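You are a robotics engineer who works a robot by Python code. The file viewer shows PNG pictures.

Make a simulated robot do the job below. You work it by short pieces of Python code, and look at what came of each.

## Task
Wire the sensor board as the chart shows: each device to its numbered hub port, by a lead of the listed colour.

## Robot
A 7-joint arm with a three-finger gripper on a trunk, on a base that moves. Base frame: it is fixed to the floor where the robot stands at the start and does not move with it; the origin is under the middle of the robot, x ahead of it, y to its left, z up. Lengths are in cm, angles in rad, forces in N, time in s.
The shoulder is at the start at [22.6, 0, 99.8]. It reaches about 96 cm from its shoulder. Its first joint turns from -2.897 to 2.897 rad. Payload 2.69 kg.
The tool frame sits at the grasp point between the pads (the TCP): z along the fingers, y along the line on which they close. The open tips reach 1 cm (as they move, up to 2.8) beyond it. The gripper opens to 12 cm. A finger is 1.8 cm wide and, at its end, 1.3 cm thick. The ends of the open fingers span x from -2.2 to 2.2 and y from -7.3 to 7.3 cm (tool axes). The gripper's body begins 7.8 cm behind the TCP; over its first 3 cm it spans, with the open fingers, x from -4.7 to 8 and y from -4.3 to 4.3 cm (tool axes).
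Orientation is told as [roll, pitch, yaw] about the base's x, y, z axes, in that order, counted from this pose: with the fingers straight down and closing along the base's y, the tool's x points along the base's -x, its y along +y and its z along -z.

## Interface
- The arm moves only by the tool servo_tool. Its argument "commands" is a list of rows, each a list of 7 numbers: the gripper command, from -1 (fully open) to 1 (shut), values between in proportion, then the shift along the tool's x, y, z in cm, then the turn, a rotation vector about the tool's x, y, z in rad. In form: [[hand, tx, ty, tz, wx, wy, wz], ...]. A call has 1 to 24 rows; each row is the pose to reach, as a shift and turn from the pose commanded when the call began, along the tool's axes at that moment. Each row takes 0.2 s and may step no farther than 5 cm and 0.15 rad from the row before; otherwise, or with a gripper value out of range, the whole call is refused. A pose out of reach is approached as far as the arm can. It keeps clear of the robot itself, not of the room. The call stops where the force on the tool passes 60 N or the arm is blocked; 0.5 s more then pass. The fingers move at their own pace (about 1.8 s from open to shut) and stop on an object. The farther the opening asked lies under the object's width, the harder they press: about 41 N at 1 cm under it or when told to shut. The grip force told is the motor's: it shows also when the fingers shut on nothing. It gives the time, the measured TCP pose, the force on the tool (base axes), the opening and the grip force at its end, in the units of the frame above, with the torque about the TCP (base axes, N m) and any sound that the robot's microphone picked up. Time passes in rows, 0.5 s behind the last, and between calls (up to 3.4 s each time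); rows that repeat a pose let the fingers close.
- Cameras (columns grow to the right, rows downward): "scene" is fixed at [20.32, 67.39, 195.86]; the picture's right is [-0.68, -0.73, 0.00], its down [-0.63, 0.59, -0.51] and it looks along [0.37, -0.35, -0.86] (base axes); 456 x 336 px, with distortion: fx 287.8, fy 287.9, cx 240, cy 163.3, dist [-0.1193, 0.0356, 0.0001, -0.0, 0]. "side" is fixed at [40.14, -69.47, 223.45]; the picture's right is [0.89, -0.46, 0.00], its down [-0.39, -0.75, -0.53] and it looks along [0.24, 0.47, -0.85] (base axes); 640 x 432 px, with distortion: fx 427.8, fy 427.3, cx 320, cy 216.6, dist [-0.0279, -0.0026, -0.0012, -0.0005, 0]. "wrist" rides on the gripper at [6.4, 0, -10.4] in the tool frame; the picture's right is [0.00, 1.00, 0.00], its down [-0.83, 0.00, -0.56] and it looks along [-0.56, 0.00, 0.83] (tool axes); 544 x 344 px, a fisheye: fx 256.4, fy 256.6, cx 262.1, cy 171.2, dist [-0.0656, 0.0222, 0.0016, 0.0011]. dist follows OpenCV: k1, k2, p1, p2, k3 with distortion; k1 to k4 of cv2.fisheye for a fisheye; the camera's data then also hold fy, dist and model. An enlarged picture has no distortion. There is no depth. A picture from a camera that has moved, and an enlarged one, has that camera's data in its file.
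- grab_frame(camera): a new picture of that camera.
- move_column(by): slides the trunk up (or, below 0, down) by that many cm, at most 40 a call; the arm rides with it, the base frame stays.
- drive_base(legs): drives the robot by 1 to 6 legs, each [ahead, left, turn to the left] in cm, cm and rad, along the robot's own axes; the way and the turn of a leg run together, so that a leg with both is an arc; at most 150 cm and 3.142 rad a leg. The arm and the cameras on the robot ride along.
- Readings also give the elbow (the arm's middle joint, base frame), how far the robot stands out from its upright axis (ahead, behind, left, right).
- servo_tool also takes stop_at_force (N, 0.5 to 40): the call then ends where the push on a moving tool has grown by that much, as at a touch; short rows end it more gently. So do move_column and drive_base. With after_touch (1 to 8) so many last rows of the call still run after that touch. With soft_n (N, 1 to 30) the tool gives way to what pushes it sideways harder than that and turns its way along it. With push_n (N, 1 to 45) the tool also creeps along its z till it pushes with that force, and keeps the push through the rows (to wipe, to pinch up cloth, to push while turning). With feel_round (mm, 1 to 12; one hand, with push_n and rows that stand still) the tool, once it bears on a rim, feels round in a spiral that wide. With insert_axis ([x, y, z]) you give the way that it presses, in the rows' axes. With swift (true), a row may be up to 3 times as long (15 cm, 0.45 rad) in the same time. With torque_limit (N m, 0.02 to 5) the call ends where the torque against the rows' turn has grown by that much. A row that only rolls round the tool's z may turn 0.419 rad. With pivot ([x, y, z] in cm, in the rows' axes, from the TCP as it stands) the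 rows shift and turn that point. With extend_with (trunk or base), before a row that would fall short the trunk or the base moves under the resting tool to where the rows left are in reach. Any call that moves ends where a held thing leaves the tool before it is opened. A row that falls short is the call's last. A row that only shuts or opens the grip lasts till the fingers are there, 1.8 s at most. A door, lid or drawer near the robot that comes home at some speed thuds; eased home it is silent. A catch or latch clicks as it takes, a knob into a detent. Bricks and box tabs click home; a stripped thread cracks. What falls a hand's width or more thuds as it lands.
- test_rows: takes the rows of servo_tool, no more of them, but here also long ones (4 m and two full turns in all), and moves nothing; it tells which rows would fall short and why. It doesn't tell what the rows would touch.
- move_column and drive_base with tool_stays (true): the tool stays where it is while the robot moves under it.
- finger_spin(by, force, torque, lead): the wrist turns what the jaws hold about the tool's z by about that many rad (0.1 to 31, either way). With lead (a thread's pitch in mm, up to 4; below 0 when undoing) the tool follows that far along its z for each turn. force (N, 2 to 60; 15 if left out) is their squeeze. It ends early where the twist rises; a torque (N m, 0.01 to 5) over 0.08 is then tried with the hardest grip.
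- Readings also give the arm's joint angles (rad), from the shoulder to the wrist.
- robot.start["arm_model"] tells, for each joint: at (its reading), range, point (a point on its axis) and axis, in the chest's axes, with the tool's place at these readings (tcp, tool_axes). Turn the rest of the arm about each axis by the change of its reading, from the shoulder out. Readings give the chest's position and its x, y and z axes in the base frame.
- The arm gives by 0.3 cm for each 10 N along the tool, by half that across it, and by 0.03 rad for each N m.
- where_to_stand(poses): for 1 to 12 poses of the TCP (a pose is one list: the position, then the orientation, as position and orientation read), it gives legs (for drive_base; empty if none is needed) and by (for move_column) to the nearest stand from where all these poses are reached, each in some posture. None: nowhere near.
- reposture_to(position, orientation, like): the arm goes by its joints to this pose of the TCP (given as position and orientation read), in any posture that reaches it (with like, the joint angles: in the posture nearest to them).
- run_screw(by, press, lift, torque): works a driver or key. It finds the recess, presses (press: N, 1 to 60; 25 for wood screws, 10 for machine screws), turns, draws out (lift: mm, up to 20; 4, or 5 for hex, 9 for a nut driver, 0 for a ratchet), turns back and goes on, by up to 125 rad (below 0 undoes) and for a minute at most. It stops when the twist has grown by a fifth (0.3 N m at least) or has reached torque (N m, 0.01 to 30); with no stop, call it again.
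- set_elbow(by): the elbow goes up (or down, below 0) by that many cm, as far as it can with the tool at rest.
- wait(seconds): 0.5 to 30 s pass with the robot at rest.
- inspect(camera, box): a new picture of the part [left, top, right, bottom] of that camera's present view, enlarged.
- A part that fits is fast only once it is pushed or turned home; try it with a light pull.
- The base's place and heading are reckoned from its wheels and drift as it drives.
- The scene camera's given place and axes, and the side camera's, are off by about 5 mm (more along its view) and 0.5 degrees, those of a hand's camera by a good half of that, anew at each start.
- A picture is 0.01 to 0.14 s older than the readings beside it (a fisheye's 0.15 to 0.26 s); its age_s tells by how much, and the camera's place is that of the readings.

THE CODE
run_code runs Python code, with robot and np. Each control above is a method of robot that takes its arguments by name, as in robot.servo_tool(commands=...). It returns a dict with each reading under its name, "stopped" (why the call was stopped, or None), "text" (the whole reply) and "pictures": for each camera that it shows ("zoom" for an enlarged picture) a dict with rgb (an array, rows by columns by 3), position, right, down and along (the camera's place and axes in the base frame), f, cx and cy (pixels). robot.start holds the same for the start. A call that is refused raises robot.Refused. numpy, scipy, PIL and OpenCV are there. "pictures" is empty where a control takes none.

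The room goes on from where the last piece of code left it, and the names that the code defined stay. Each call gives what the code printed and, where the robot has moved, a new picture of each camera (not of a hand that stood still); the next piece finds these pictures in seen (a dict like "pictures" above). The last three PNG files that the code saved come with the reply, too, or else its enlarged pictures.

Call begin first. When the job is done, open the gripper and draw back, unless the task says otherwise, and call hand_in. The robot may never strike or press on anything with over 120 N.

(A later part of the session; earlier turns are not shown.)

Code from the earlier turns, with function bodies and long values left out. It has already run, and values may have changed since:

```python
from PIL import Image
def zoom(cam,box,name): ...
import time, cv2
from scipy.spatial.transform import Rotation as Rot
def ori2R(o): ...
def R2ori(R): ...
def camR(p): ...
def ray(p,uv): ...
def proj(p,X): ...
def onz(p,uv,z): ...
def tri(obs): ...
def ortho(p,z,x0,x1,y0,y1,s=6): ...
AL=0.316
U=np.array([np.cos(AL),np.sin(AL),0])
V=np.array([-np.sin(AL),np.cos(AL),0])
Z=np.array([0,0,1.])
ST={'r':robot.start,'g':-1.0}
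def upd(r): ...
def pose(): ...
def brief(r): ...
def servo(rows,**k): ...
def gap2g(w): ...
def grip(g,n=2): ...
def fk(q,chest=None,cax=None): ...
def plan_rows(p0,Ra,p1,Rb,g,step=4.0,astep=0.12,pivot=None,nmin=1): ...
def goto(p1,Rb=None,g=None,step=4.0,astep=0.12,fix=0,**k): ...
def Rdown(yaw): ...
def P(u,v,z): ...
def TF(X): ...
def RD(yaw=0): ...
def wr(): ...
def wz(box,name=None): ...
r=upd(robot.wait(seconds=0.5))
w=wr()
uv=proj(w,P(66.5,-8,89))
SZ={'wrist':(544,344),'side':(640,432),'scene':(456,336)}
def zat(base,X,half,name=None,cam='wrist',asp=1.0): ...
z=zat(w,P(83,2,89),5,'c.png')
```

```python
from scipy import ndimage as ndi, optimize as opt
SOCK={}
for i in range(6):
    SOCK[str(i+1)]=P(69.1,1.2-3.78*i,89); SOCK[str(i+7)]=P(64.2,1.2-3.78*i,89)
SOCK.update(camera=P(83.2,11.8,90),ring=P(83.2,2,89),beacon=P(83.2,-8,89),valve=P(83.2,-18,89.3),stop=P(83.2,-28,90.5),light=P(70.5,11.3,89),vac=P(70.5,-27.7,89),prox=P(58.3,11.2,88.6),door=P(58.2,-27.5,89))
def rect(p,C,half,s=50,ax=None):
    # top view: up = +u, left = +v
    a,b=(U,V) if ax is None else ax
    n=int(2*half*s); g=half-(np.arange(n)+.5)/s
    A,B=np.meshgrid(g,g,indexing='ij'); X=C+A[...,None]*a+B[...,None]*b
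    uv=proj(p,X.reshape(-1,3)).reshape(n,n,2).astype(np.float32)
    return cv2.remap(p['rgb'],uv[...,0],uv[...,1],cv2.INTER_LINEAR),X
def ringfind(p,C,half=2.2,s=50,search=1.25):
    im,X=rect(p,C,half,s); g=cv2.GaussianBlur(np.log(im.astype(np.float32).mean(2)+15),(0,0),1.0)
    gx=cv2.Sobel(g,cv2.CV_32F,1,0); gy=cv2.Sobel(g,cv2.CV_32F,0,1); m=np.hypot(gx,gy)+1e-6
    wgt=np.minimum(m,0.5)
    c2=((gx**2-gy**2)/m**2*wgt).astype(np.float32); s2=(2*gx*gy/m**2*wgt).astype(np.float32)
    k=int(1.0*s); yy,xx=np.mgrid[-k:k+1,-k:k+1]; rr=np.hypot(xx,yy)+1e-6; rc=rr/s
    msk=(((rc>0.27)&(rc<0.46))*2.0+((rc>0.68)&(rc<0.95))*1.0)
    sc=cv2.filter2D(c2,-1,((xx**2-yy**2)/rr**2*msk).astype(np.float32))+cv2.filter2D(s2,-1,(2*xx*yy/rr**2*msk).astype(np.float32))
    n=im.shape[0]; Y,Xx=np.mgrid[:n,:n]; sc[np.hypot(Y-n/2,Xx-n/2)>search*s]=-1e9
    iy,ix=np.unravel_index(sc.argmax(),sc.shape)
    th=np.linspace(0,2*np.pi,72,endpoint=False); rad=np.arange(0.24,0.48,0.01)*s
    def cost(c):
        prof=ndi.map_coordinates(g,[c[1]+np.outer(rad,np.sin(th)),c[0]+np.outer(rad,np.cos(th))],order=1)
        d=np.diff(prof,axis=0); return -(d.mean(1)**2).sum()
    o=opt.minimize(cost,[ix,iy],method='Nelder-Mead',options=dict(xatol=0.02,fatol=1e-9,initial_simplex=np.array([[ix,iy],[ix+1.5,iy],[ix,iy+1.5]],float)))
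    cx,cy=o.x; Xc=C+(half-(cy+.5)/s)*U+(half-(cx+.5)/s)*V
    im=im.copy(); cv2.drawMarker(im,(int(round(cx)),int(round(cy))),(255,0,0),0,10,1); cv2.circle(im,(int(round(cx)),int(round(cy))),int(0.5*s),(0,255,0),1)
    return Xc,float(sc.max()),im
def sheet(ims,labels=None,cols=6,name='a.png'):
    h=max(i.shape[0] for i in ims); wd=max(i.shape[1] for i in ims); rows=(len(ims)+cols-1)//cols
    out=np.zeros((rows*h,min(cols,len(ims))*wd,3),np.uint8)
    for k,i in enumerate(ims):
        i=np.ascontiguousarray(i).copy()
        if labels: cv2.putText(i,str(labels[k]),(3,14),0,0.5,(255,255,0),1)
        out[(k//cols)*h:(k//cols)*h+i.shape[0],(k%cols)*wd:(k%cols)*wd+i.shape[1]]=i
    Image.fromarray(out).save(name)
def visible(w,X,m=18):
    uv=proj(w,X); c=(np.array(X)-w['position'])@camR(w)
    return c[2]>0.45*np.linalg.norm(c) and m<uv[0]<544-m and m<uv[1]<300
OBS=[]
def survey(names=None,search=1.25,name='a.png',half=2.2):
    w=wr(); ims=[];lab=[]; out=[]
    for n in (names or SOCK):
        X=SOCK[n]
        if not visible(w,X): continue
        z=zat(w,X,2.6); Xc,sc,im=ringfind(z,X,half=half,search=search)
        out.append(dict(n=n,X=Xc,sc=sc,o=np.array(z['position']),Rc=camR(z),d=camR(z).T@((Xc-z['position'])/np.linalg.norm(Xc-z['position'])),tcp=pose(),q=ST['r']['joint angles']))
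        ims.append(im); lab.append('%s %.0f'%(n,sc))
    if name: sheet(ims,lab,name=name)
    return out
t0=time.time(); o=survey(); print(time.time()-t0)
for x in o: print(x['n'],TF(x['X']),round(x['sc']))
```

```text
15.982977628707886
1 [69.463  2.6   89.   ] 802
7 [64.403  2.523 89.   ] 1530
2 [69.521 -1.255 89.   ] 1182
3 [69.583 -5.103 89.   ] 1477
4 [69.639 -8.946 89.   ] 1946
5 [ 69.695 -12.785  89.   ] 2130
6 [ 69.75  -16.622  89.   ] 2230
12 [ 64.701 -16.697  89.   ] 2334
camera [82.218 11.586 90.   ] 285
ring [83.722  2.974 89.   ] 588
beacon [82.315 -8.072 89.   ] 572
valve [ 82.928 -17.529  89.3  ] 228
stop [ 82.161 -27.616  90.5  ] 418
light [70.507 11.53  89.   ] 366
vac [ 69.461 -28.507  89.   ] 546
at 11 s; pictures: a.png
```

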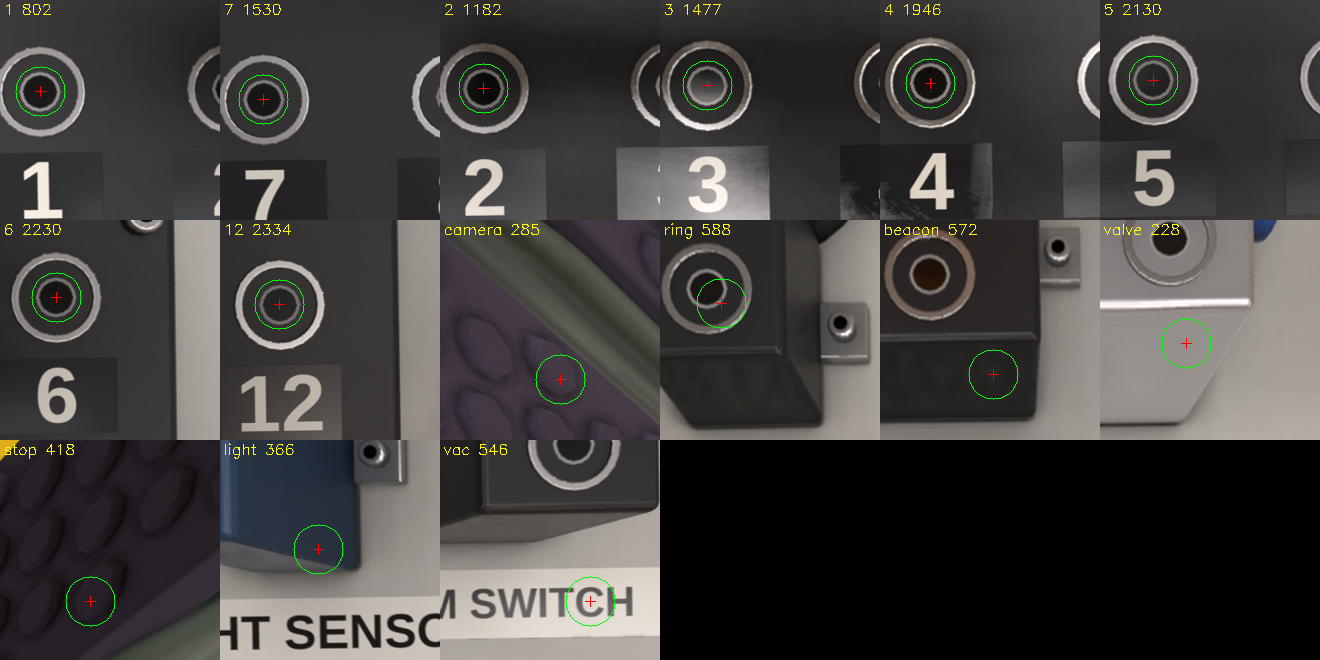

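```python
for x in o:
    if x['n'].isdigit(): SOCK[x['n']]=x['X']
for i in range(7,13): SOCK[str(i)]=SOCK[str(i-6)]-5.05*U-0.075*V
SOCK.update(camera=P(84,13,90),ring=P(84.05,3.25,89),beacon=P(84.3,-6.8,89),valve=P(85,-17.2,89.3),stop=P(85,-27,90.5),light=P(72,13,89),vac=P(72.2,-28.2,89),prox=P(58.6,12.4,88.6),door=P(58.8,-26.5,89))
def settle():
    return upd(robot.wait(seconds=0.5))
def survey(names=None,search=1.25,name='a.png',half=2.2):
    w=wr(); ims=[];lab=[]; out=[]
    for n in (names or SOCK):
        X=SOCK[n]
        if not visible(w,X): continue
        z=zat(w,X,half+0.4); Xc,sc,im=ringfind(z,X,half=half,search=search)
        out.append(dict(n=n,X=Xc,sc=sc,o=np.array(z['position']),Rc=camR(z),d=camR(z).T@((Xc-z['position'])/np.linalg.norm(Xc-z['position'])),tcp=pose(),q=ST['r']['joint angles']))
        ims.append(cv2.resize(im,(170,170),interpolation=cv2.INTER_AREA)); lab.append('%s %.0f'%(n,sc))
    if name: sheet(ims,lab,cols=7,name=name)
    return out
VIEWS=[]
goto(P(62,-7,106),RD(0),fix=1); brief(settle()); o=survey(search=2.2,half=3.2,name='a.png'); VIEWS.append(o)
for x in o: print(x['n'],TF(x['X']),round(x['sc']))
goto(P(66,-7,106),RD(-1.57)); goto(P(78,-7,106),RD(-3.14),fix=1); print(settle()['text']); o=survey(search=2.2,half=3.2,name='b.png'); VIEWS.append(o)
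for x in o: print(x['n'],TF(x['X']),round(x['sc']))
```

```text
t 13.5 pos [61.02, 12.69, 106.09] ori [0.008, 0.002, 0.317] F [0.2, 0.1, -0.1] T [0.01, 0.0, 0.02] gap 11.97 gf 0.1 stop None
1 [69.603  2.655 89.   ] 2377
7 [64.571  2.576 89.   ] 2347
2 [69.654 -1.172 89.   ] 2360
8 [64.624 -1.252 89.   ] 2355
3 [69.707 -4.993 89.   ] 2375
9 [64.681 -5.072 89.   ] 2370
4 [69.758 -8.812 89.   ] 2375
10 [64.735 -8.889 89.   ] 2372
5 [ 69.808 -12.624  89.   ] 2351
11 [ 64.794 -12.696  89.   ] 2354
6 [ 69.86  -16.433  89.   ] 2351
12 [ 64.848 -16.506  89.   ] 2330
camera [84.327 13.657 90.   ] 1761
ring [84.005  3.32  89.   ] 2427
beacon [84.324 -6.678 89.   ] 2426
valve [ 85.185 -16.979  89.3  ] 1625
stop [ 84.649 -26.805  90.5  ] 1613
light [72.248 10.969 89.   ] 372
vac [ 72.328 -25.986  89.   ] 415
prox [58.64  12.982 88.6  ] 1494
door [ 58.814 -26.889  89.   ] 2219
t: 21.0
position: [76.2, 17.75, 106.01]
orientation: [-0.006, 0.004, -2.818]
force: [-0.3, 0.3, -0.5]
mean force: [0.39, -0.28, 0.14]
torque: [-0.04, -0.02, 0.03]
finger_gap: 11.97
gripper_force: 0.1
joint angles: [1.037, 2.049, -1.333, 1.527, -1.086, 1.794, 0.613]
elbow: [53.42, -8.67, 119.84]
trunk travel left (down, up): [-60.2, 1.1]
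robot x, y, heading: [5.77, 1.89, 0.335]
stands out: [80.7, 30.6, 30.6, 32.9]
chest position: [17.42, 6.15, 102.4]
chest axes: [[0.9454, 0.3258, 0.0], [-0.3258, 0.9454, 0.0], [0.0, 0.0, 1.0]]
1 [70.573  2.518 89.   ] 2338
7 [65.547  2.45  89.   ] 2390
2 [70.612 -1.299 89.   ] 2323
8 [65.582 -1.365 89.   ] 2358
3 [70.652 -5.12  89.   ] 2311
9 [65.617 -5.187 89.   ] 2327
4 [70.691 -8.947 89.   ] 2339
10 [65.653 -9.016 89.   ] 2323
5 [ 70.732 -12.782  89.   ] 2399
11 [ 65.687 -12.85   89.   ] 2385
6 [ 70.77  -16.622  89.   ] 2395
12 [ 65.722 -16.691  89.   ] 2426
camera [85.011 13.39  90.   ] 2183
ring [85.135  3.142 89.   ] 2358
beacon [85.282 -6.832 89.   ] 2214
valve [ 85.444 -17.191  89.3  ] 2011
stop [ 85.566 -27.142  90.5  ] 1724
light [72.618 14.165 89.   ] 2097
vac [ 73.241 -28.245  89.   ] 592
prox [59.099 12.795 88.6  ] 1734
door [ 58.865 -27.191  89.   ] 312
at 21 s; pictures: scene, wrist, side, a.png, b.png
```

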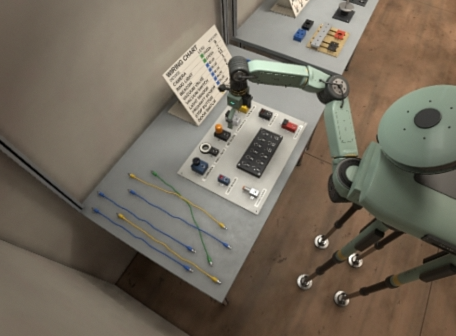

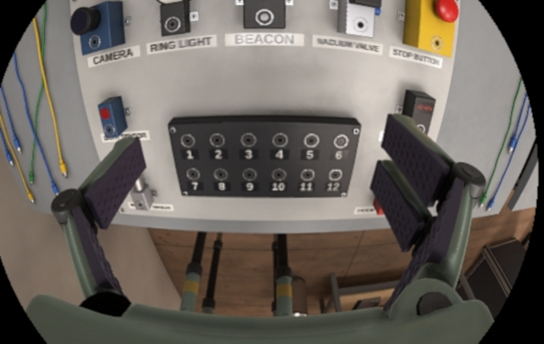

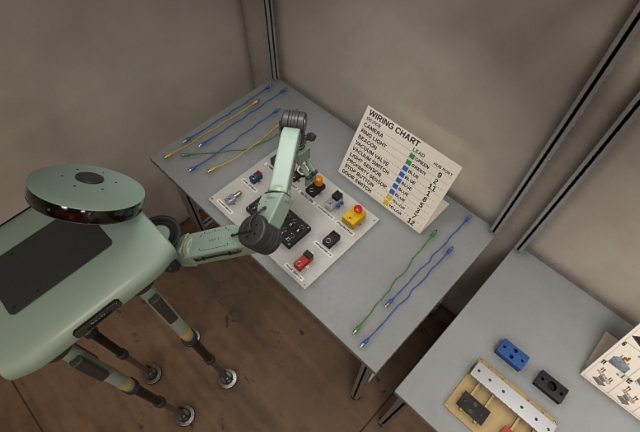

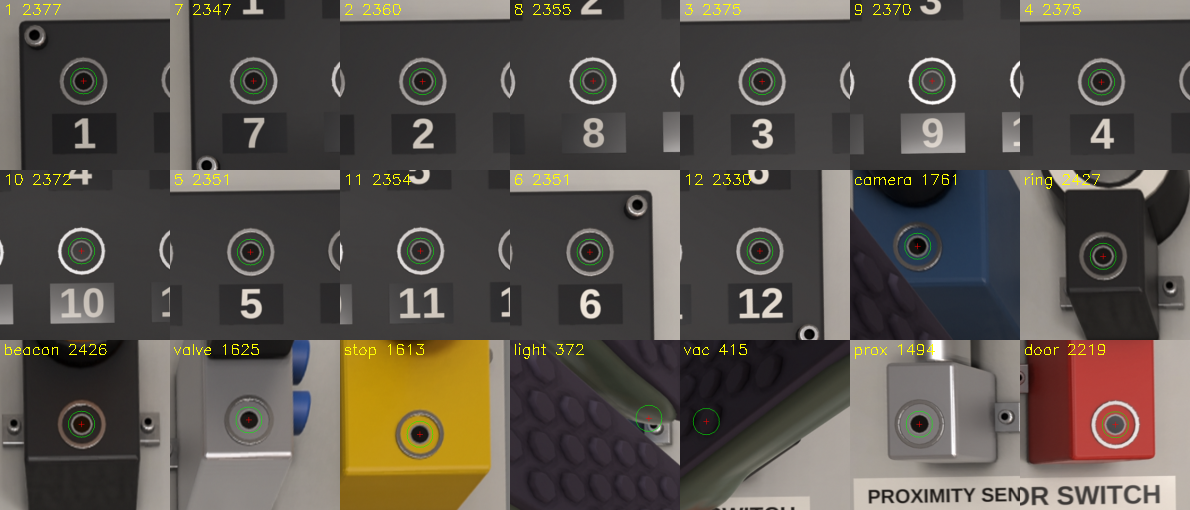

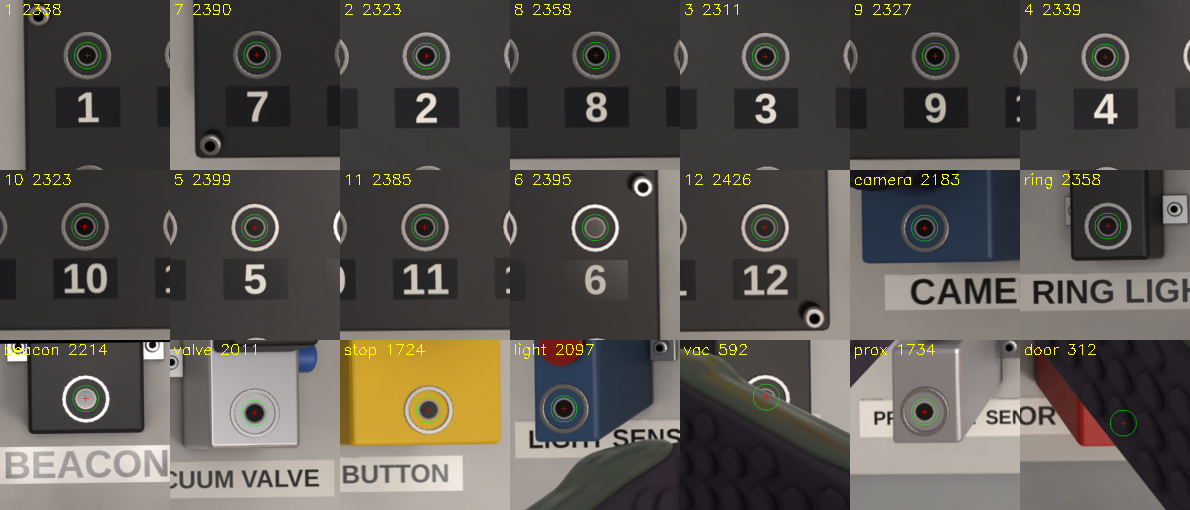

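```python
for n in SOCK:
    xs=[x['X'] for v in VIEWS for x in v if x['n']==n and x['sc']>1200]
    if xs: SOCK[n]=np.mean(xs,0)
SOCK['vac']=P(72.8,-28.1,89)
def tilt(R,axis,a): return Rot.from_rotvec(np.array(axis)*a).as_matrix()@R
plan=[(P(72,-18,102),RD(-3.14)),(P(72,-14,103),RD(-4.6)),(P(74,4,102),RD(-3.14)),(P(72,2,103),RD(-1.57)),(P(70,-18,101),RD(-1.57)),(P(70,-4,102),tilt(RD(-1.57),U,0.5)),(P(68,-7,103),tilt(RD(-1.0),V,-0.4)),(P(66,-18,100),RD(0)),(P(66,5,100),RD(0))]
for k,(p,R) in enumerate(plan):
    goto(p,R,fix=1); r=settle(); o=survey(search=1.5,half=2.5,name=None); VIEWS.append(o)
    print(k,r['joint angles'],len([x for x in o if x['sc']>1200]),len(o))
```

```text
0 [1.353, 1.96, -1.295, 1.703, -1.143, 1.775, 0.468] 14 16
1 [1.319, 2.026, -1.307, 1.742, -1.072, 1.723, 1.995] 18 18
2 [0.901, 1.913, -1.237, 1.768, -1.162, 1.81, 0.99] 12 16
3 [0.969, 1.906, -1.185, 1.819, -1.133, 1.84, -0.578] 18 18
4 [1.389, 1.873, -1.225, 1.791, -1.19, 1.822, -1.051] 7 8
5 [1.302, 1.702, -1.136, 1.859, -0.915, 1.614, -0.836] 14 15
6 [1.422, 1.799, -0.995, 2.217, -1.344, 1.623, -1.241] 15 15
7 [1.485, 1.829, -1.176, 1.932, -1.187, 1.833, -2.571] 17 21
8 [1.044, 1.955, -1.199, 2.058, -1.052, 1.689, -2.005] 19 20
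at 50 s; pictures: scene, wrist, side, 283_zoom.png, 284_zoom.png, 285_zoom.png
```

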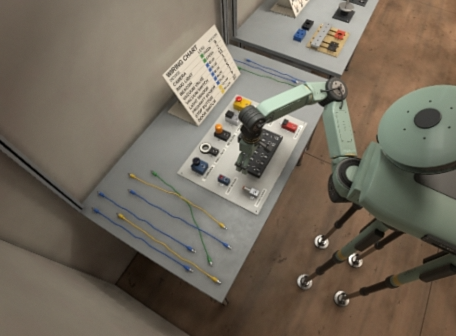

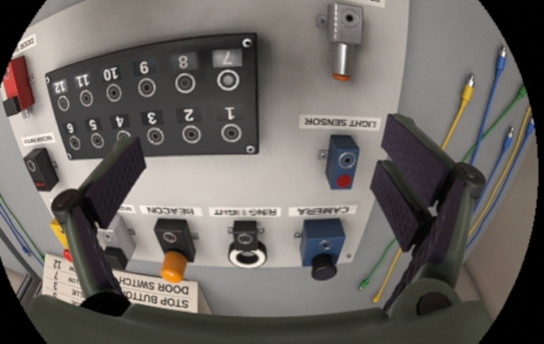

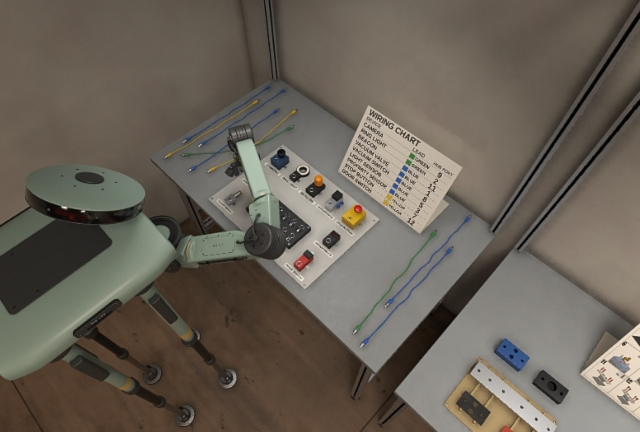

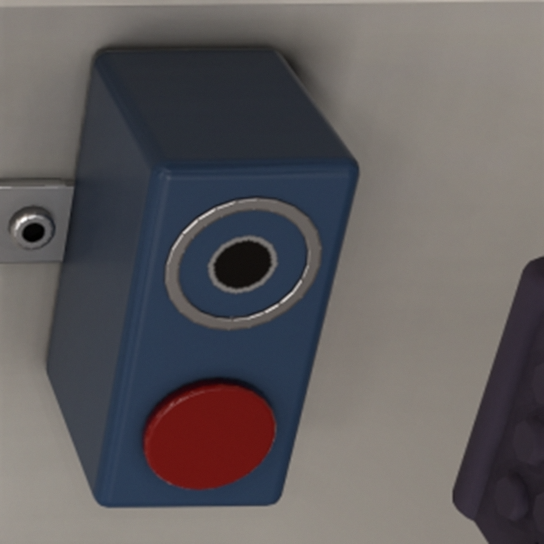

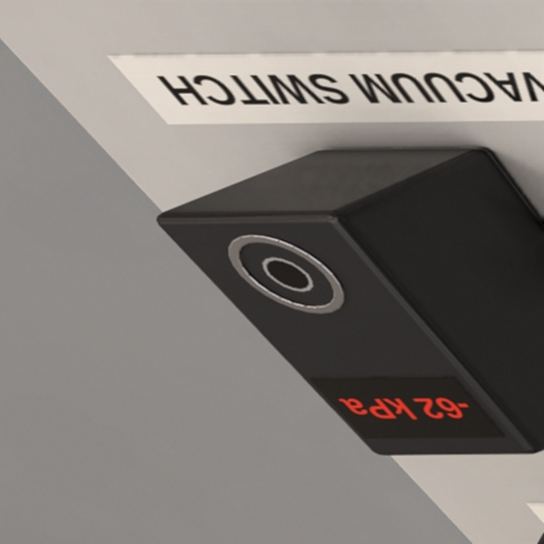

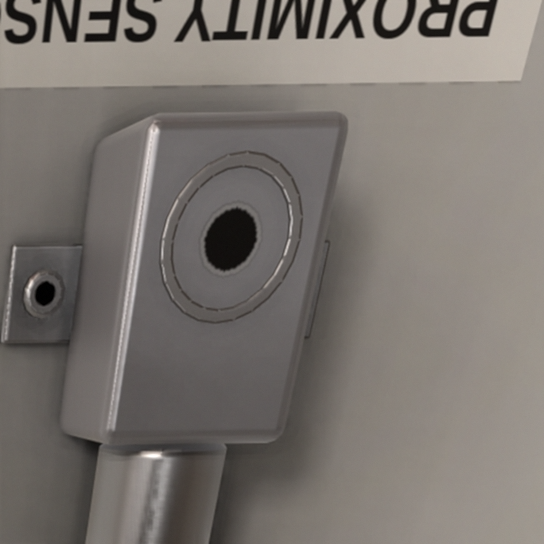

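```python
NAMES=list(SOCK)
# nominal mount
Ms=[];ts=[]
for v in VIEWS:
    x=v[0]; p,R=x['tcp']; Ms.append(Rot.from_matrix(R.T@x['Rc']).as_rotvec()); ts.append(R.T@(x['o']-p))
print(np.mean(Ms,0),np.std(Ms,0),np.mean(ts,0),np.std(ts,0))
M0=Rot.from_rotvec(np.mean(Ms,0)).as_matrix(); t0_=np.mean(ts,0)
def unpack(x):
    he=x[:6]; pts=x[6:6+3*len(NAMES)].reshape(-1,3); dv=x[6+3*len(NAMES):].reshape(-1,6); return he,pts,dv
def resid(x,det=False):
    he,pts,dv=unpack(x); out=[]; 
    for k,v in enumerate(VIEWS):
        v=[o for o in v if o['sc']>1200]
        p,R=v[0]['tcp']; p=p+dv[k,:3]; R=Rot.from_rotvec(dv[k,3:]).as_matrix()@R
        Rc=R@M0@Rot.from_rotvec(he[3:]).as_matrix(); oc=p+R@(t0_+he[:3])
        X=np.array([pts[NAMES.index(o['n'])] for o in v]); d=np.array([o['d'] for o in v])
        c=(X-oc)@Rc; c/=np.linalg.norm(c,axis=1)[:,None]
        out.append(((c-d)/0.0004).ravel())
    if det: return out
    return np.concatenate(out+[(dv[:,:3]/0.04).ravel(),(dv[:,3:]/0.003).ravel(),he[:3]/0.4,he[3:]/0.008])
x0=np.r_[np.zeros(6),np.array([SOCK[n] for n in NAMES]).ravel(),np.zeros(6*len(VIEWS))]
sol=opt.least_squares(resid,x0,loss='soft_l1',f_scale=2.5,x_scale='jac')
he,pts,dv=unpack(sol.x); print('he',he); print(dv*np.array([1,1,1,1000,1000,1000])); print([round(float(np.sqrt((r**2).mean())),2) for r in resid(sol.x,True)])
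print('sd',np.sqrt(np.diag(np.linalg.inv(sol.jac.T@sol.jac)))[:12])
for n,p in zip(NAMES,pts): print(n,TF(p))
```

```text
[-0.463 -0.461  1.517] [0.001 0.001 0.002] [  6.48    0.022 -10.403] [0.17  0.118 0.121]
he [-0.588  0.117  0.762  0.001 -0.006 -0.001]
[[ 0.051 -0.007  0.    -0.528  1.73   0.436]
 [ 0.028 -0.023  0.065  0.872 -0.244  1.19 ]
 [ 0.05   0.037  0.066 -0.97  -0.375 -0.821]
 [ 0.026 -0.002 -0.081 -0.002 -1.28  -3.543]
 [-0.069 -0.024 -0.019 -0.686  1.279 -0.083]
 [ 0.032 -0.025  0.029 -1.883 -0.308 -0.587]
 [-0.028 -0.062 -0.111  1.088  0.316  1.65 ]
 [-0.027  0.011  0.137  0.647 -0.077  0.658]
 [-0.043  0.011  0.022 -1.625 -0.298 -1.77 ]
 [-0.021  0.054  0.003  0.607  1.083  1.787]
 [-0.003  0.028 -0.176  0.597 -0.046 -0.386]]
[0.12, 0.11, 0.15, 0.1, 0.12, 0.08, 0.2, 0.11, 0.14, 0.1, 0.12]
sd [0.025 0.024 0.078 0.001 0.001 0.002 0.025 0.025 0.082 0.027 0.026 0.082]
1 [69.973  2.436 88.303]
7 [64.965  2.374 88.305]
2 [70.02  -1.371 88.304]
8 [65.011 -1.434 88.307]
3 [70.068 -5.178 88.307]
9 [65.058 -5.239 88.309]
4 [70.114 -8.984 88.307]
10 [65.107 -9.046 88.313]
5 [ 70.161 -12.789  88.31 ]
11 [ 65.154 -12.85   88.316]
6 [ 70.208 -16.597  88.31 ]
12 [ 65.2   -16.657  88.317]
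camera [84.371 13.141 89.501]
ring [84.491  3.118 88.102]
beacon [84.618 -6.898 88.306]
valve [ 84.744 -16.919  89.297]
stop [ 84.869 -26.939  89.899]
light [72.342 13.491 89.09 ]
vac [ 72.848 -27.582  88.907]
prox [59.022 12.324 88.486]
door [ 59.112 -26.75   88.715]
at 50 s; pictures: none, as the robot has not moved
```

```python
for k,v in enumerate(VIEWS):
    x=v[0]; p,R=x['tcp']; print(k,R.T@(x['o']-p)-t0_, x['o']-p-R@t0_, dv[k,:3], Rot.from_matrix(M0.T@R.T@x['Rc']).as_rotvec()*1000)
for i in range(4):
    r=settle(); w=wr(); print(r['position'],r['orientation'],w['position'],w['along'],w['right'],r['joint angles'])
```

```text
0 [-0.214  0.111 -0.003] [0.169 0.172 0.004] [ 0.051 -0.007  0.   ] [ 1.658 -0.136 -1.229]
1 [ 0.086 -0.07  -0.15 ] [0.059 0.093 0.151] [ 0.028 -0.023  0.065] [ 1.808 -0.496 -0.053]
2 [ 0.211 -0.162 -0.14 ] [0.151 0.22  0.14 ] [0.05  0.037 0.066] [-0.624  0.528  1.672]
3 [-0.265 -0.11   0.147] [-0.012  0.286 -0.147] [ 0.026 -0.002 -0.081] [-0.991 -1.8    2.117]
4 [-0.061 -0.153  0.019] [-0.106  0.127 -0.019] [-0.069 -0.024 -0.019] [-0.433  0.755 -1.245]
5 [-0.061  0.085 -0.054] [ 0.099 -0.032  0.054] [ 0.032 -0.025  0.029] [-2.094 -0.211 -0.851]
6 [ 0.159 -0.033  0.13 ] [-0.081  0.141 -0.13 ] [-0.028 -0.062 -0.111] [ 0.773  0.414 -1.436]
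7 [ 0.235 -0.087 -0.17 ] [-0.122  0.091  0.262] [-0.027  0.011  0.137] [ 0.851  0.676 -1.793]
8 [0.168 0.145 0.167] [ 0.019  0.238 -0.142] [-0.043  0.011  0.022] [-2.02  -0.991  2.544]
9 [-0.151  0.155 -0.068] [0.096 0.194 0.067] [-0.021  0.054  0.003] [ 1.309  2.098 -1.092]
10 [-0.109  0.12   0.123] [ 0.065  0.149 -0.123] [-0.003  0.028 -0.176] [-0.236 -0.836  1.369]
[61.13, 25.32, 99.92] [0.006, 0.003, 0.317] [ 55.07  23.42 110.21] [ 0.525  0.179 -0.832] [-0.314  0.949  0.006] [1.044, 1.955, -1.199, 2.058, -1.052, 1.689, -2.005]
[61.12, 25.32, 99.92] [0.006, 0.003, 0.317] [ 55.07  23.42 110.21] [ 0.525  0.179 -0.832] [-0.314  0.949  0.006] [1.044, 1.955, -1.199, 2.058, -1.052, 1.689, -2.005]
[61.12, 25.32, 99.92] [0.006, 0.003, 0.317] [ 55.07  23.42 110.21] [ 0.525  0.179 -0.832] [-0.314  0.949  0.006] [1.044, 1.955, -1.199, 2.058, -1.052, 1.689, -2.005]
[61.12, 25.32, 99.92] [0.006, 0.003, 0.317] [ 55.07  23.42 110.21] [ 0.525  0.179 -0.832] [-0.314  0.949  0.006] [1.044, 1.955, -1.199, 2.058, -1.052, 1.689, -2.005]
at 52 s; pictures: scene, wrist, side
```

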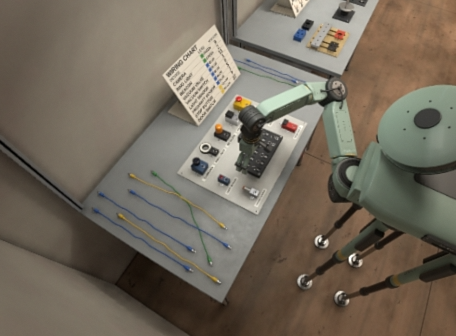

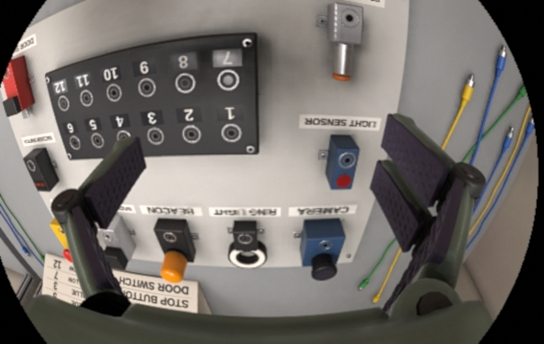

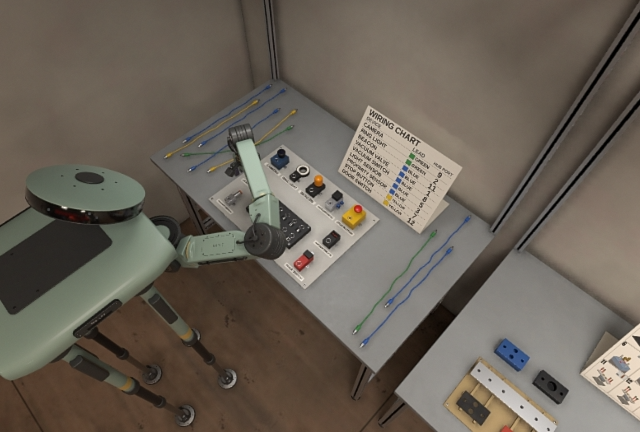

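```python
def resid2(x,det=False):
    he,pts,dv=unpack(x); out=[]
    for k,v in enumerate(VIEWS):
        v=[o for o in v if o['sc']>1200]
        Rc=v[0]['Rc']; oc=v[0]['o']+dv[k,:3]+Rc@he[:3]; Rc=Rot.from_rotvec(dv[k,3:]).as_matrix()@Rc@Rot.from_rotvec(he[3:]).as_matrix()
        X=np.array([pts[NAMES.index(o['n'])] for o in v]); d=np.array([o['d'] for o in v])
        c=(X-oc)@Rc; c/=np.linalg.norm(c,axis=1)[:,None]
        out.append(((c-d)/0.0001).ravel())
    if det: return out
    return np.concatenate(out+[(dv[:,:3]/0.04).ravel(),(dv[:,3:]/0.001).ravel(),he[:3]/0.5,he[3:]/0.008])
sol2=opt.least_squares(resid2,sol.x,loss='soft_l1',f_scale=2.5,x_scale='jac')
he2,pts2,dv2=unpack(sol2.x); print('he',he2*np.array([1,1,1,1000,1000,1000])); print(dv2*np.array([1,1,1,1000,1000,1000])); print([round(float(np.sqrt((r**2).mean())),2) for r in resid2(sol2.x,True)])
print('sd',np.sqrt(np.diag(np.linalg.inv(sol2.jac.T@sol2.jac)))[:12])
for n,p in zip(NAMES,pts2): print(n,TF(p))
```

```text
he [ 0.13   0.082  0.942  1.318 -5.472 -1.249]
[[-0.001 -0.026  0.018  0.84   0.455 -0.509]
 [-0.059  0.036 -0.069  0.265  1.292  1.427]
 [-0.097  0.046 -0.046  0.281 -0.195  0.517]
 [ 0.038 -0.096  0.079 -0.489 -1.347 -0.774]
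 [ 0.03  -0.024  0.022 -0.3    0.178 -1.309]
 [-0.042  0.118 -0.009  0.507 -0.163 -1.198]
 [ 0.042 -0.045  0.044  0.516 -1.219  0.428]
 [ 0.108  0.053 -0.095 -0.007  0.232 -1.057]
 [ 0.004 -0.06   0.177 -1.72   1.002  1.218]
 [-0.032  0.035 -0.024 -0.064 -0.605 -0.261]
 [ 0.01  -0.022 -0.03   0.497 -0.306  1.208]]
[0.38, 0.33, 0.34, 0.33, 0.34, 0.23, 0.32, 0.29, 0.5, 0.41, 0.39]
sd [0.019 0.045 0.068 0.    0.001 0.001 0.02  0.023 0.083 0.022 0.023 0.083]
1 [70.051  2.539 88.446]
7 [65.063  2.474 88.448]
2 [70.101 -1.253 88.446]
8 [65.112 -1.318 88.449]
3 [70.15  -5.045 88.449]
9 [65.161 -5.109 88.45 ]
4 [70.2   -8.836 88.449]
10 [65.212 -8.9   88.454]
5 [ 70.248 -12.626  88.451]
11 [ 65.262 -12.69   88.456]
6 [ 70.298 -16.418  88.45 ]
12 [ 65.31  -16.482  88.456]
camera [84.386 13.21  89.642]
ring [84.513  3.228 88.248]
beacon [84.644 -6.75  88.449]
valve [ 84.774 -16.731  89.436]
stop [ 84.905 -26.71   90.035]
light [72.402 13.549 89.233]
vac [ 72.935 -27.362  89.041]
prox [59.14  12.377 88.631]
door [ 59.251 -26.541  88.847]
at 52 s; pictures: none, as the robot has not moved
```

```python
TN=np.array([6.42,0,-10.4])
def fuse(pc,Rc,tcp):
    p,R=tcp; R2=Rc@M0.T
    Rm=R@Rot.from_rotvec(0.6*Rot.from_matrix(R.T@R2).as_rotvec()).as_matrix()
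    return 0.5*(p+pc-R2@TN),Rm
def resid3(x,det=False):
    he,pts,dv=unpack(x); out=[]
    for k,v in enumerate(VIEWS):
        v=[o for o in v if o['sc']>1200]
        p,R=fuse(v[0]['o'],v[0]['Rc'],v[0]['tcp']); p=p+dv[k,:3]; R=Rot.from_rotvec(dv[k,3:]).as_matrix()@R
        Rc=R@M0@Rot.from_rotvec(he[3:]).as_matrix(); oc=p+R@(TN+he[:3])
        X=np.array([pts[NAMES.index(o['n'])] for o in v]); d=np.array([o['d'] for o in v])
        c=(X-oc)@Rc; c/=np.linalg.norm(c,axis=1)[:,None]
        out.append(((c-d)/0.0001).ravel())
    if det: return out
    i=NAMES.index
    return np.concatenate(out+[(dv[:,:3]/0.05).ravel(),(dv[:,3:]/0.0012).ravel(),he[:3]/0.5,he[3:]/0.008,[(np.linalg.norm(pts[i('1')]-pts[i('6')])-19)/0.01]])
sol3=opt.least_squares(resid3,sol.x,loss='soft_l1',f_scale=2.5,x_scale='jac')
he3,pts3,dv3=unpack(sol3.x); print('he',he3*np.array([1,1,1,1000,1000,1000])); print((dv3*np.array([1,1,1,1000,1000,1000])).std(0))
for n,p in zip(NAMES,pts3): SOCK[n]=p.copy(); print(n,TF(p))
TC=TN+he3[:3]; MC=M0@Rot.from_rotvec(he3[3:]).as_matrix()
def fixcam(p):
    pt,R=fuse(np.array(p['position']),camR(p),pose()); Rc=R@MC
    p['position']=pt+R@TC; p['right'],p['down'],p['along']=Rc.T; p['tcp']=(pt,R); return p
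def wr(): return fixcam(robot.grab_frame(camera='wrist')['pictures']['wrist'])
def zbox(b,name=None,cam='wrist'):
    p=robot.inspect(camera=cam,box=[int(round(x)) for x in b])['pictures']['zoom']
    if cam=='wrist': fixcam(p)
    if name: Image.fromarray(p['rgb']).save(name)
    return p
def zat(base,X,half,name=None,cam='wrist',asp=1.0):
    uv=proj(base,X); d=np.linalg.norm(np.array(X)-base['position']); h=max(half/d*base['f'],12)
    W,H=SZ[cam]
    return zbox([np.clip(uv[0]-h*asp,0,W),np.clip(uv[1]-h,0,H),np.clip(uv[0]+h*asp,0,W),np.clip(uv[1]+h,0,H)],name,cam)
def intool(p):
    q=dict(p); q['position']=TC.copy(); q['right'],q['down'],q['along']=MC.T; return q
def topview(p,C,half,s=30,grid=1,name=None,hv=None):
    hv=hv or half; c=TF(C)
    gu=c[0]+half-(np.arange(int(2*half*s))+.5)/s; gv=c[1]+hv-(np.arange(int(2*hv*s))+.5)/s
    A,B=np.meshgrid(gu,gv,indexing='ij'); X=A[...,None]*U+B[...,None]*V+c[2]*Z
    uv=proj(p,X.reshape(-1,3)).reshape(*A.shape,2).astype(np.float32)
    im=cv2.remap(p['rgb'],uv[...,0],uv[...,1],cv2.INTER_CUBIC)
    if grid:
        ov=im.copy()
        us=np.arange(np.ceil(gu[-1]/grid)*grid,gu[0],grid); vs=np.arange(np.ceil(gv[-1]/grid)*grid,gv[0],grid)
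        for u in us: r=int((c[0]+half-u)*s); cv2.line(ov,(0,r),(im.shape[1],r),(255,255,255),1)
        for v in vs: k=int((c[1]+hv-v)*s); cv2.line(ov,(k,0),(k,im.shape[0]),(255,255,255),1)
        im=cv2.addWeighted(im,0.75,ov,0.25,0)
        for u in us: cv2.putText(im,'%g'%u,(1,int((c[0]+half-u)*s)-2),0,0.38,(255,0,0),1)
        for v in vs: cv2.putText(im,'%g'%v,(int((c[1]+hv-v)*s)+2,10),0,0.38,(255,0,0),1)
    if name: Image.fromarray(im).save(name)
    return im
goto(P(62,28,102),RD(0),fix=1); brief(settle()); w=wr()
topview(w,P(72,32,86),26,s=16,grid=5,name='a.png',hv=22);
```

```text
he [-0.559  0.132  0.74   1.326 -5.302 -1.554]
[0.025 0.036 0.046 0.621 0.637 0.88 ]
1 [70.005  2.488 88.378]
7 [65.007  2.421 88.38 ]
2 [70.056 -1.312 88.378]
8 [65.057 -1.379 88.381]
3 [70.108 -5.112 88.381]
9 [65.108 -5.178 88.382]
4 [70.158 -8.911 88.38 ]
10 [65.159 -8.977 88.386]
5 [ 70.208 -12.709  88.383]
11 [ 65.211 -12.775  88.388]
6 [ 70.259 -16.51   88.382]
12 [ 65.26  -16.575  88.388]
camera [84.367 13.187 89.575]
ring [84.498  3.183 88.178]
beacon [84.633 -6.816 88.38 ]
valve [ 84.767 -16.818  89.369]
stop [ 84.902 -26.819  89.97 ]
light [72.357 13.523 89.165]
vac [ 72.905 -27.475  88.975]
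prox [59.068 12.344 88.563]
door [ 59.192 -26.658  88.781]
t 54.8 pos [50.13, 45.73, 101.94] ori [0.006, 0.0, 0.315] F [-0.4, -0.4, -1.0] T [-0.01, 0.02, 0.0] gap 11.97 gf 0.1 stop None
at 55 s; pictures: scene, wrist, side, a.png
```

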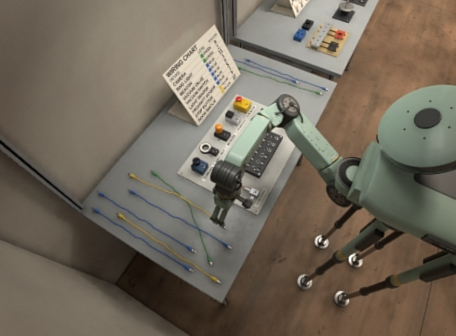

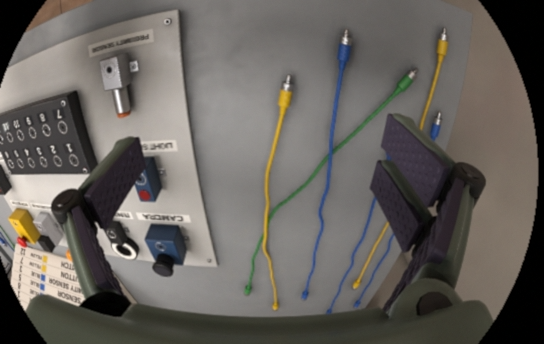

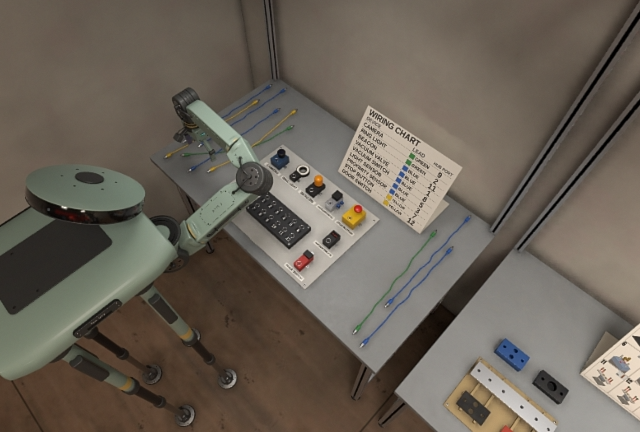

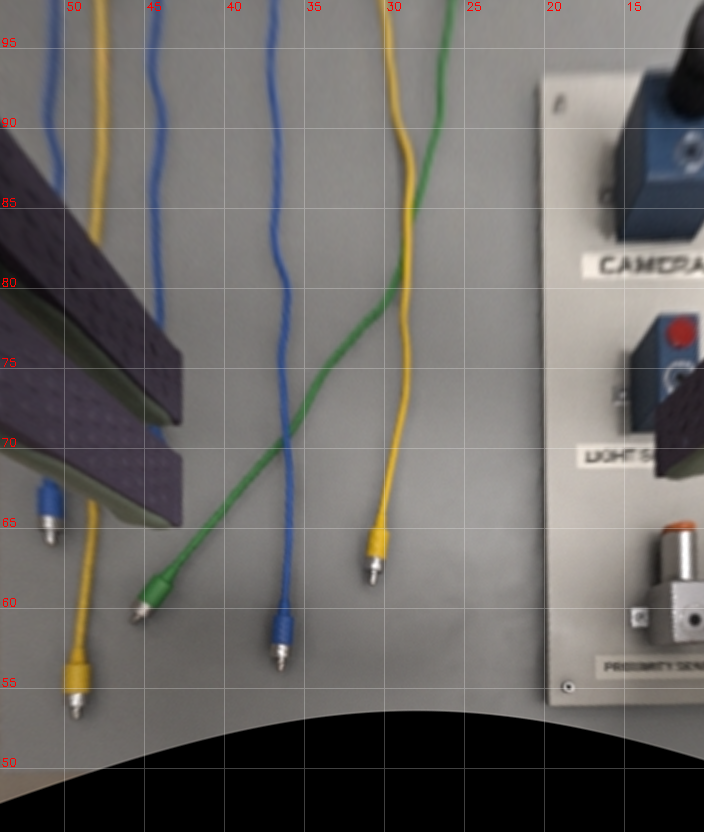

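```python
zA=zat(w,P(63.8,30.5,86),3.2); zA2=zat(w,P(55.5,18.5,86),2.5)
topview(zA,P(63.8,30.5,86),3,s=80,grid=1,name='a.png')
goto(P(60,24,95),RD(-1.57),fix=1); brief(settle()); w=wr()
zB=zat(w,P(63.8,30.5,86),3.2)
topview(zB,P(63.8,30.5,86),3,s=80,grid=1,name='b.png')
zB2=zat(w,P(55.5,19,86),2.5)
sheet([zA2['rgb'],zB2['rgb']],name='c.png')
```

```text
t 59.3 pos [49.39, 41.57, 95.14] ori [-0.004, -0.003, -1.25] F [-0.3, 0.2, 0.0] T [0.01, 0.01, -0.03] gap 11.97 gf 0.2 stop None
at 59 s; pictures: scene, wrist, side, a.png, b.png, c.png
```

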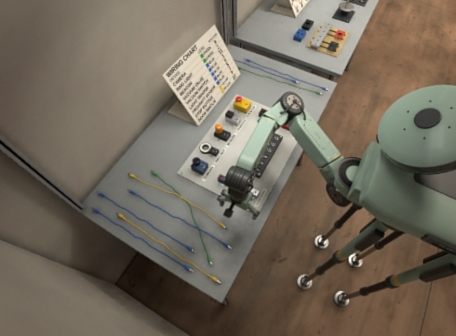

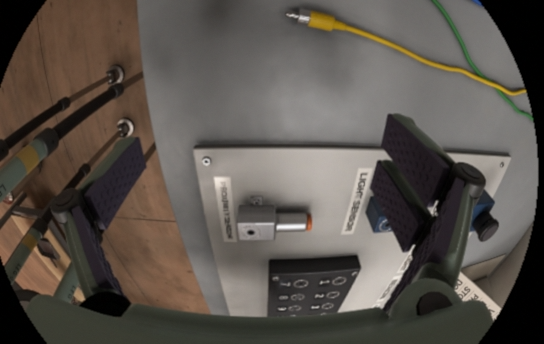

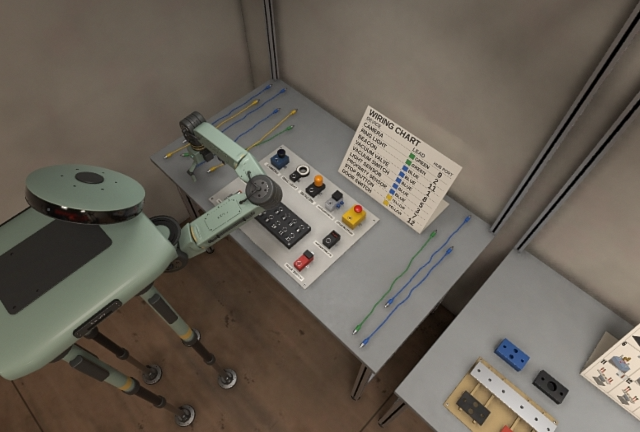

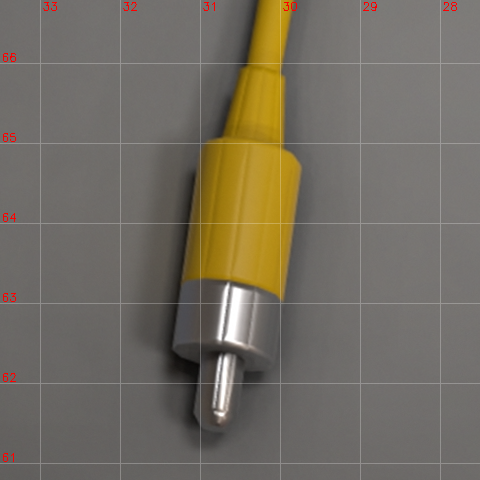

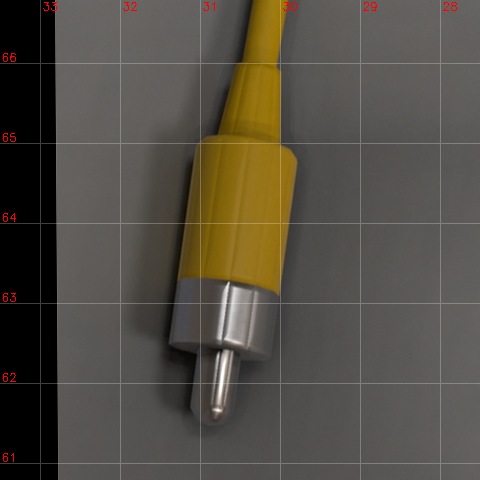

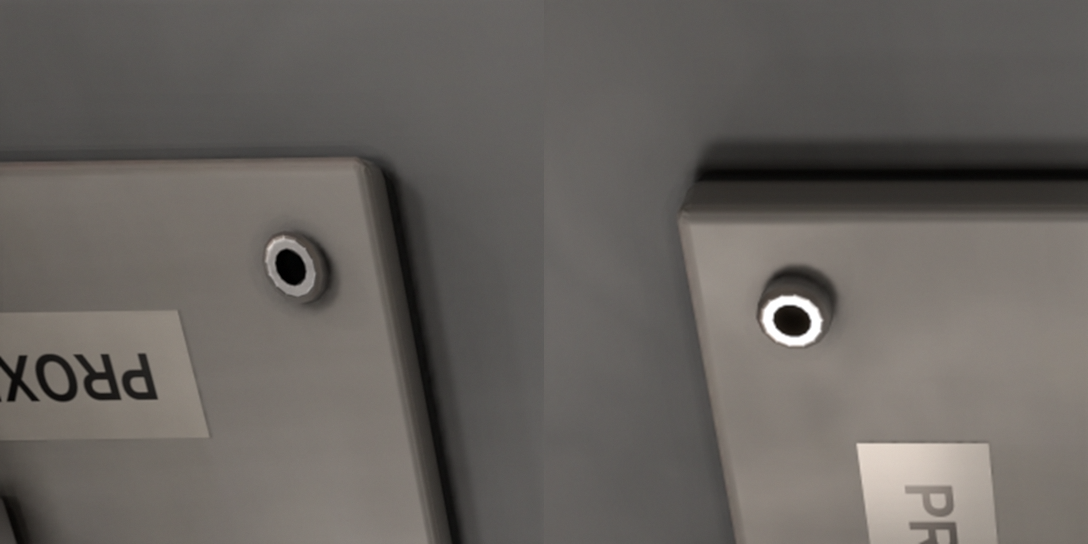

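```python
print(zA2['rgb'].shape,zB2['rgb'].shape)
for n,a,b in [('lab',(178,311),(313,443)),('lab2',(210,437),(445,443)),('screw',(291,267),(248,320)),('botcorner',(382,172),(152,178)),('topcorner',(356,162),(141,220))]:
    X,e=tri([(zA2,a),(zB2,b)]); print(n,TF(X),e)
goto(P(55,26,93),RD(0),g=gap2g(1.3),fix=1); grip(gap2g(1.3),3); brief(ST['r'])
r=goto(P(55,26,89.5),RD(0)); brief(r)
r=servo([[ST['g'],0,0,0.2*k,0,0,0] for k in range(1,20)],stop_at_force=2.5); print(r['text']); print(TF(pose()[0]))
w=wr(); print(TF(w['tcp'][0])); z=zbox([190,80,335,225],'a.png')
```

```text
(544, 544, 3) (544, 544, 3)
lab [55.601 16.769 85.941] [0.013, 0.013]
lab2 [57.096 16.774 85.912] [0.02, 0.02]
screw [55.111 18.542 86.162] [0.011, 0.011]
botcorner [53.998 19.674 85.089] [0.007, 0.007]
topcorner [53.964 19.505 85.676] [0.031, 0.031]
t 63.7 pos [44.38, 41.71, 93.03] ori [0.001, -0.001, 0.317] F [0.4, 0.5, -0.1] T [0.01, -0.01, 0.0] gap 1.29 gf 0.1 stop None
t 64.4 pos [44.04, 41.7, 89.47] ori [0.001, -0.001, 0.317] F [-0.5, -0.1, 0.5] T [-0.01, -0.03, 0.01] gap 1.29 gf 0.0 stop None
t: 67.0
position: [44.17, 41.93, 87.68]
orientation: [0.001, -0.001, 0.317]
force: [0.5, 0.2, 0.4]
torque: [-0.01, 0.0, 0.0]
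finger_gap: 1.29
gripper_force: 0.1
joint angles: [0.38, 1.693, -1.368, 2.234, -1.351, 1.653, -1.251]
elbow: [62.43, 10.84, 107.78]
joints allow a turn about the tool's z of: [4.363, -1.745]
trunk travel left (down, up): [-60.2, 1.2]
robot x, y, heading: [5.77, 1.89, 0.335]
stands out: [63.6, 30.6, 30.6, 30.6]
chest position: [17.41, 6.0, 102.54]
chest axes: [[0.9454, 0.3258, 0.0], [-0.3258, 0.9454, 0.0], [0.0, 0.0, 1.0]]
stopped in row 10: the force on the tool changed by as much as was asked; the commanded pose now lies on the row's line, as far along as the tool got
[55.013 26.127 87.68 ]
[55.1   26.174 87.677]
at 67 s; pictures: scene, wrist, side, a.png
```

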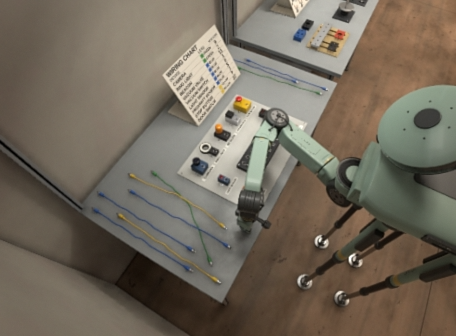

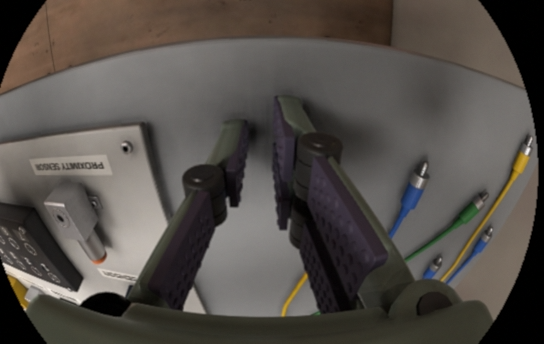

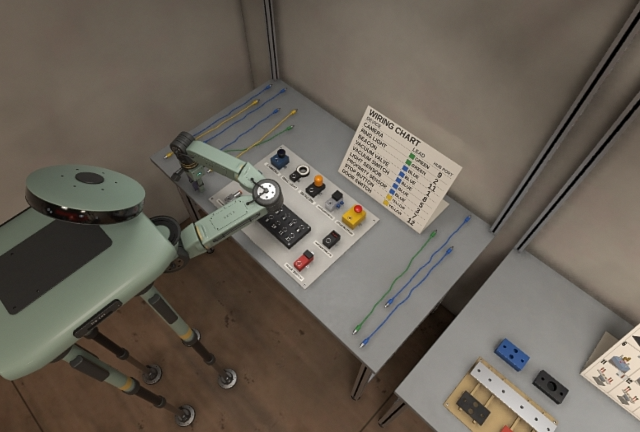

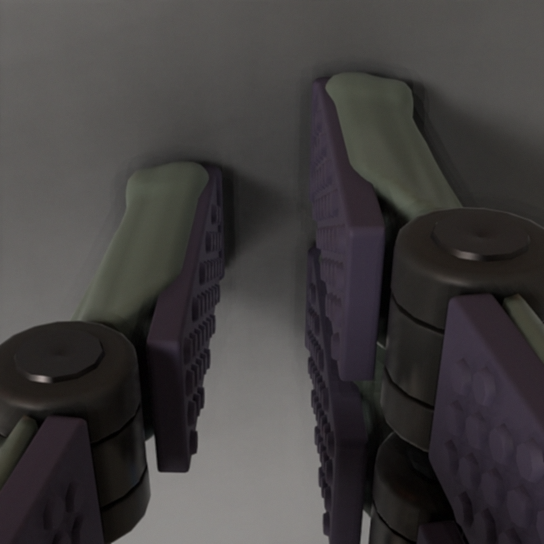

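```python
zt=intool(z)
def ony(p,uv,y):
    d=ray(p,uv); o=np.array(p['position']); return o+d*((y-o[1])/d[1])
def onzt(p,uv,zz):
    d=ray(p,uv); o=np.array(p['position']); return o+d*((zz-o[2])/d[2])
print(TC)
for n,uv,y in [('thumb tip +x',(223,166),-.645),('thumb tip -x',(224,272),-.645),('thumb base +x',(186,340),-.645),('thumb base -x',(189,470),-.645),('f1 tip +x',(313,82),.645),('f1 tip -x',(315,245),.645),('f1 base +x',(347,228),.645),('f1 base -x',(340,380),.645),('f2 tip -x',(307,345),.645),('f2 base +x',(335,440),.645)]:
    print(n,ony(zt,uv,y),onzt(zt,uv,2.5))
r=goto(P(55,26,90),RD(0))
s=robot.grab_frame(camera='scene')['pictures']['scene']
goto(P(55,26,100),RD(0))
s=robot.grab_frame(camera='scene')['pictures']['scene']; zat(s,pose()[0]+Z*4,12,'a.png',cam='scene')
s=robot.grab_frame(camera='side')['pictures']['side']; zat(s,pose()[0]+Z*4,12,'b.png',cam='side');
```

```text
[ 5.861  0.132 -9.66 ]
thumb tip +x [ 0.666 -0.645  3.044] [ 0.888 -0.612  2.5  ]
thumb tip -x [-0.884 -0.645  2.514] [-0.876 -0.644  2.5  ]
thumb base +x [ 1.53  -0.645 -3.095] [-2.161 -1.307  2.5  ]
thumb base -x [ 0.332 -0.645 -3.479] [-5.016 -1.396  2.5  ]
f1 tip +x [2.275 0.645 2.008] [2.124 0.667 2.5  ]
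f1 tip -x [0.844 0.645 0.093] [-0.394  0.772  2.5  ]
f1 base +x [ 3.123  0.645 -4.078] [-0.102  1.25   2.5  ]
f1 base -x [ 1.904  0.645 -4.206] [-2.961  1.276  2.5  ]
f2 tip -x [-1.514  0.645  1.4  ] [-2.248  0.696  2.5  ]
f2 base +x [ 1.198  0.645 -4.071] [-4.284  1.249  2.5  ]
at 69 s; pictures: scene, wrist, side, a.png, b.png
```

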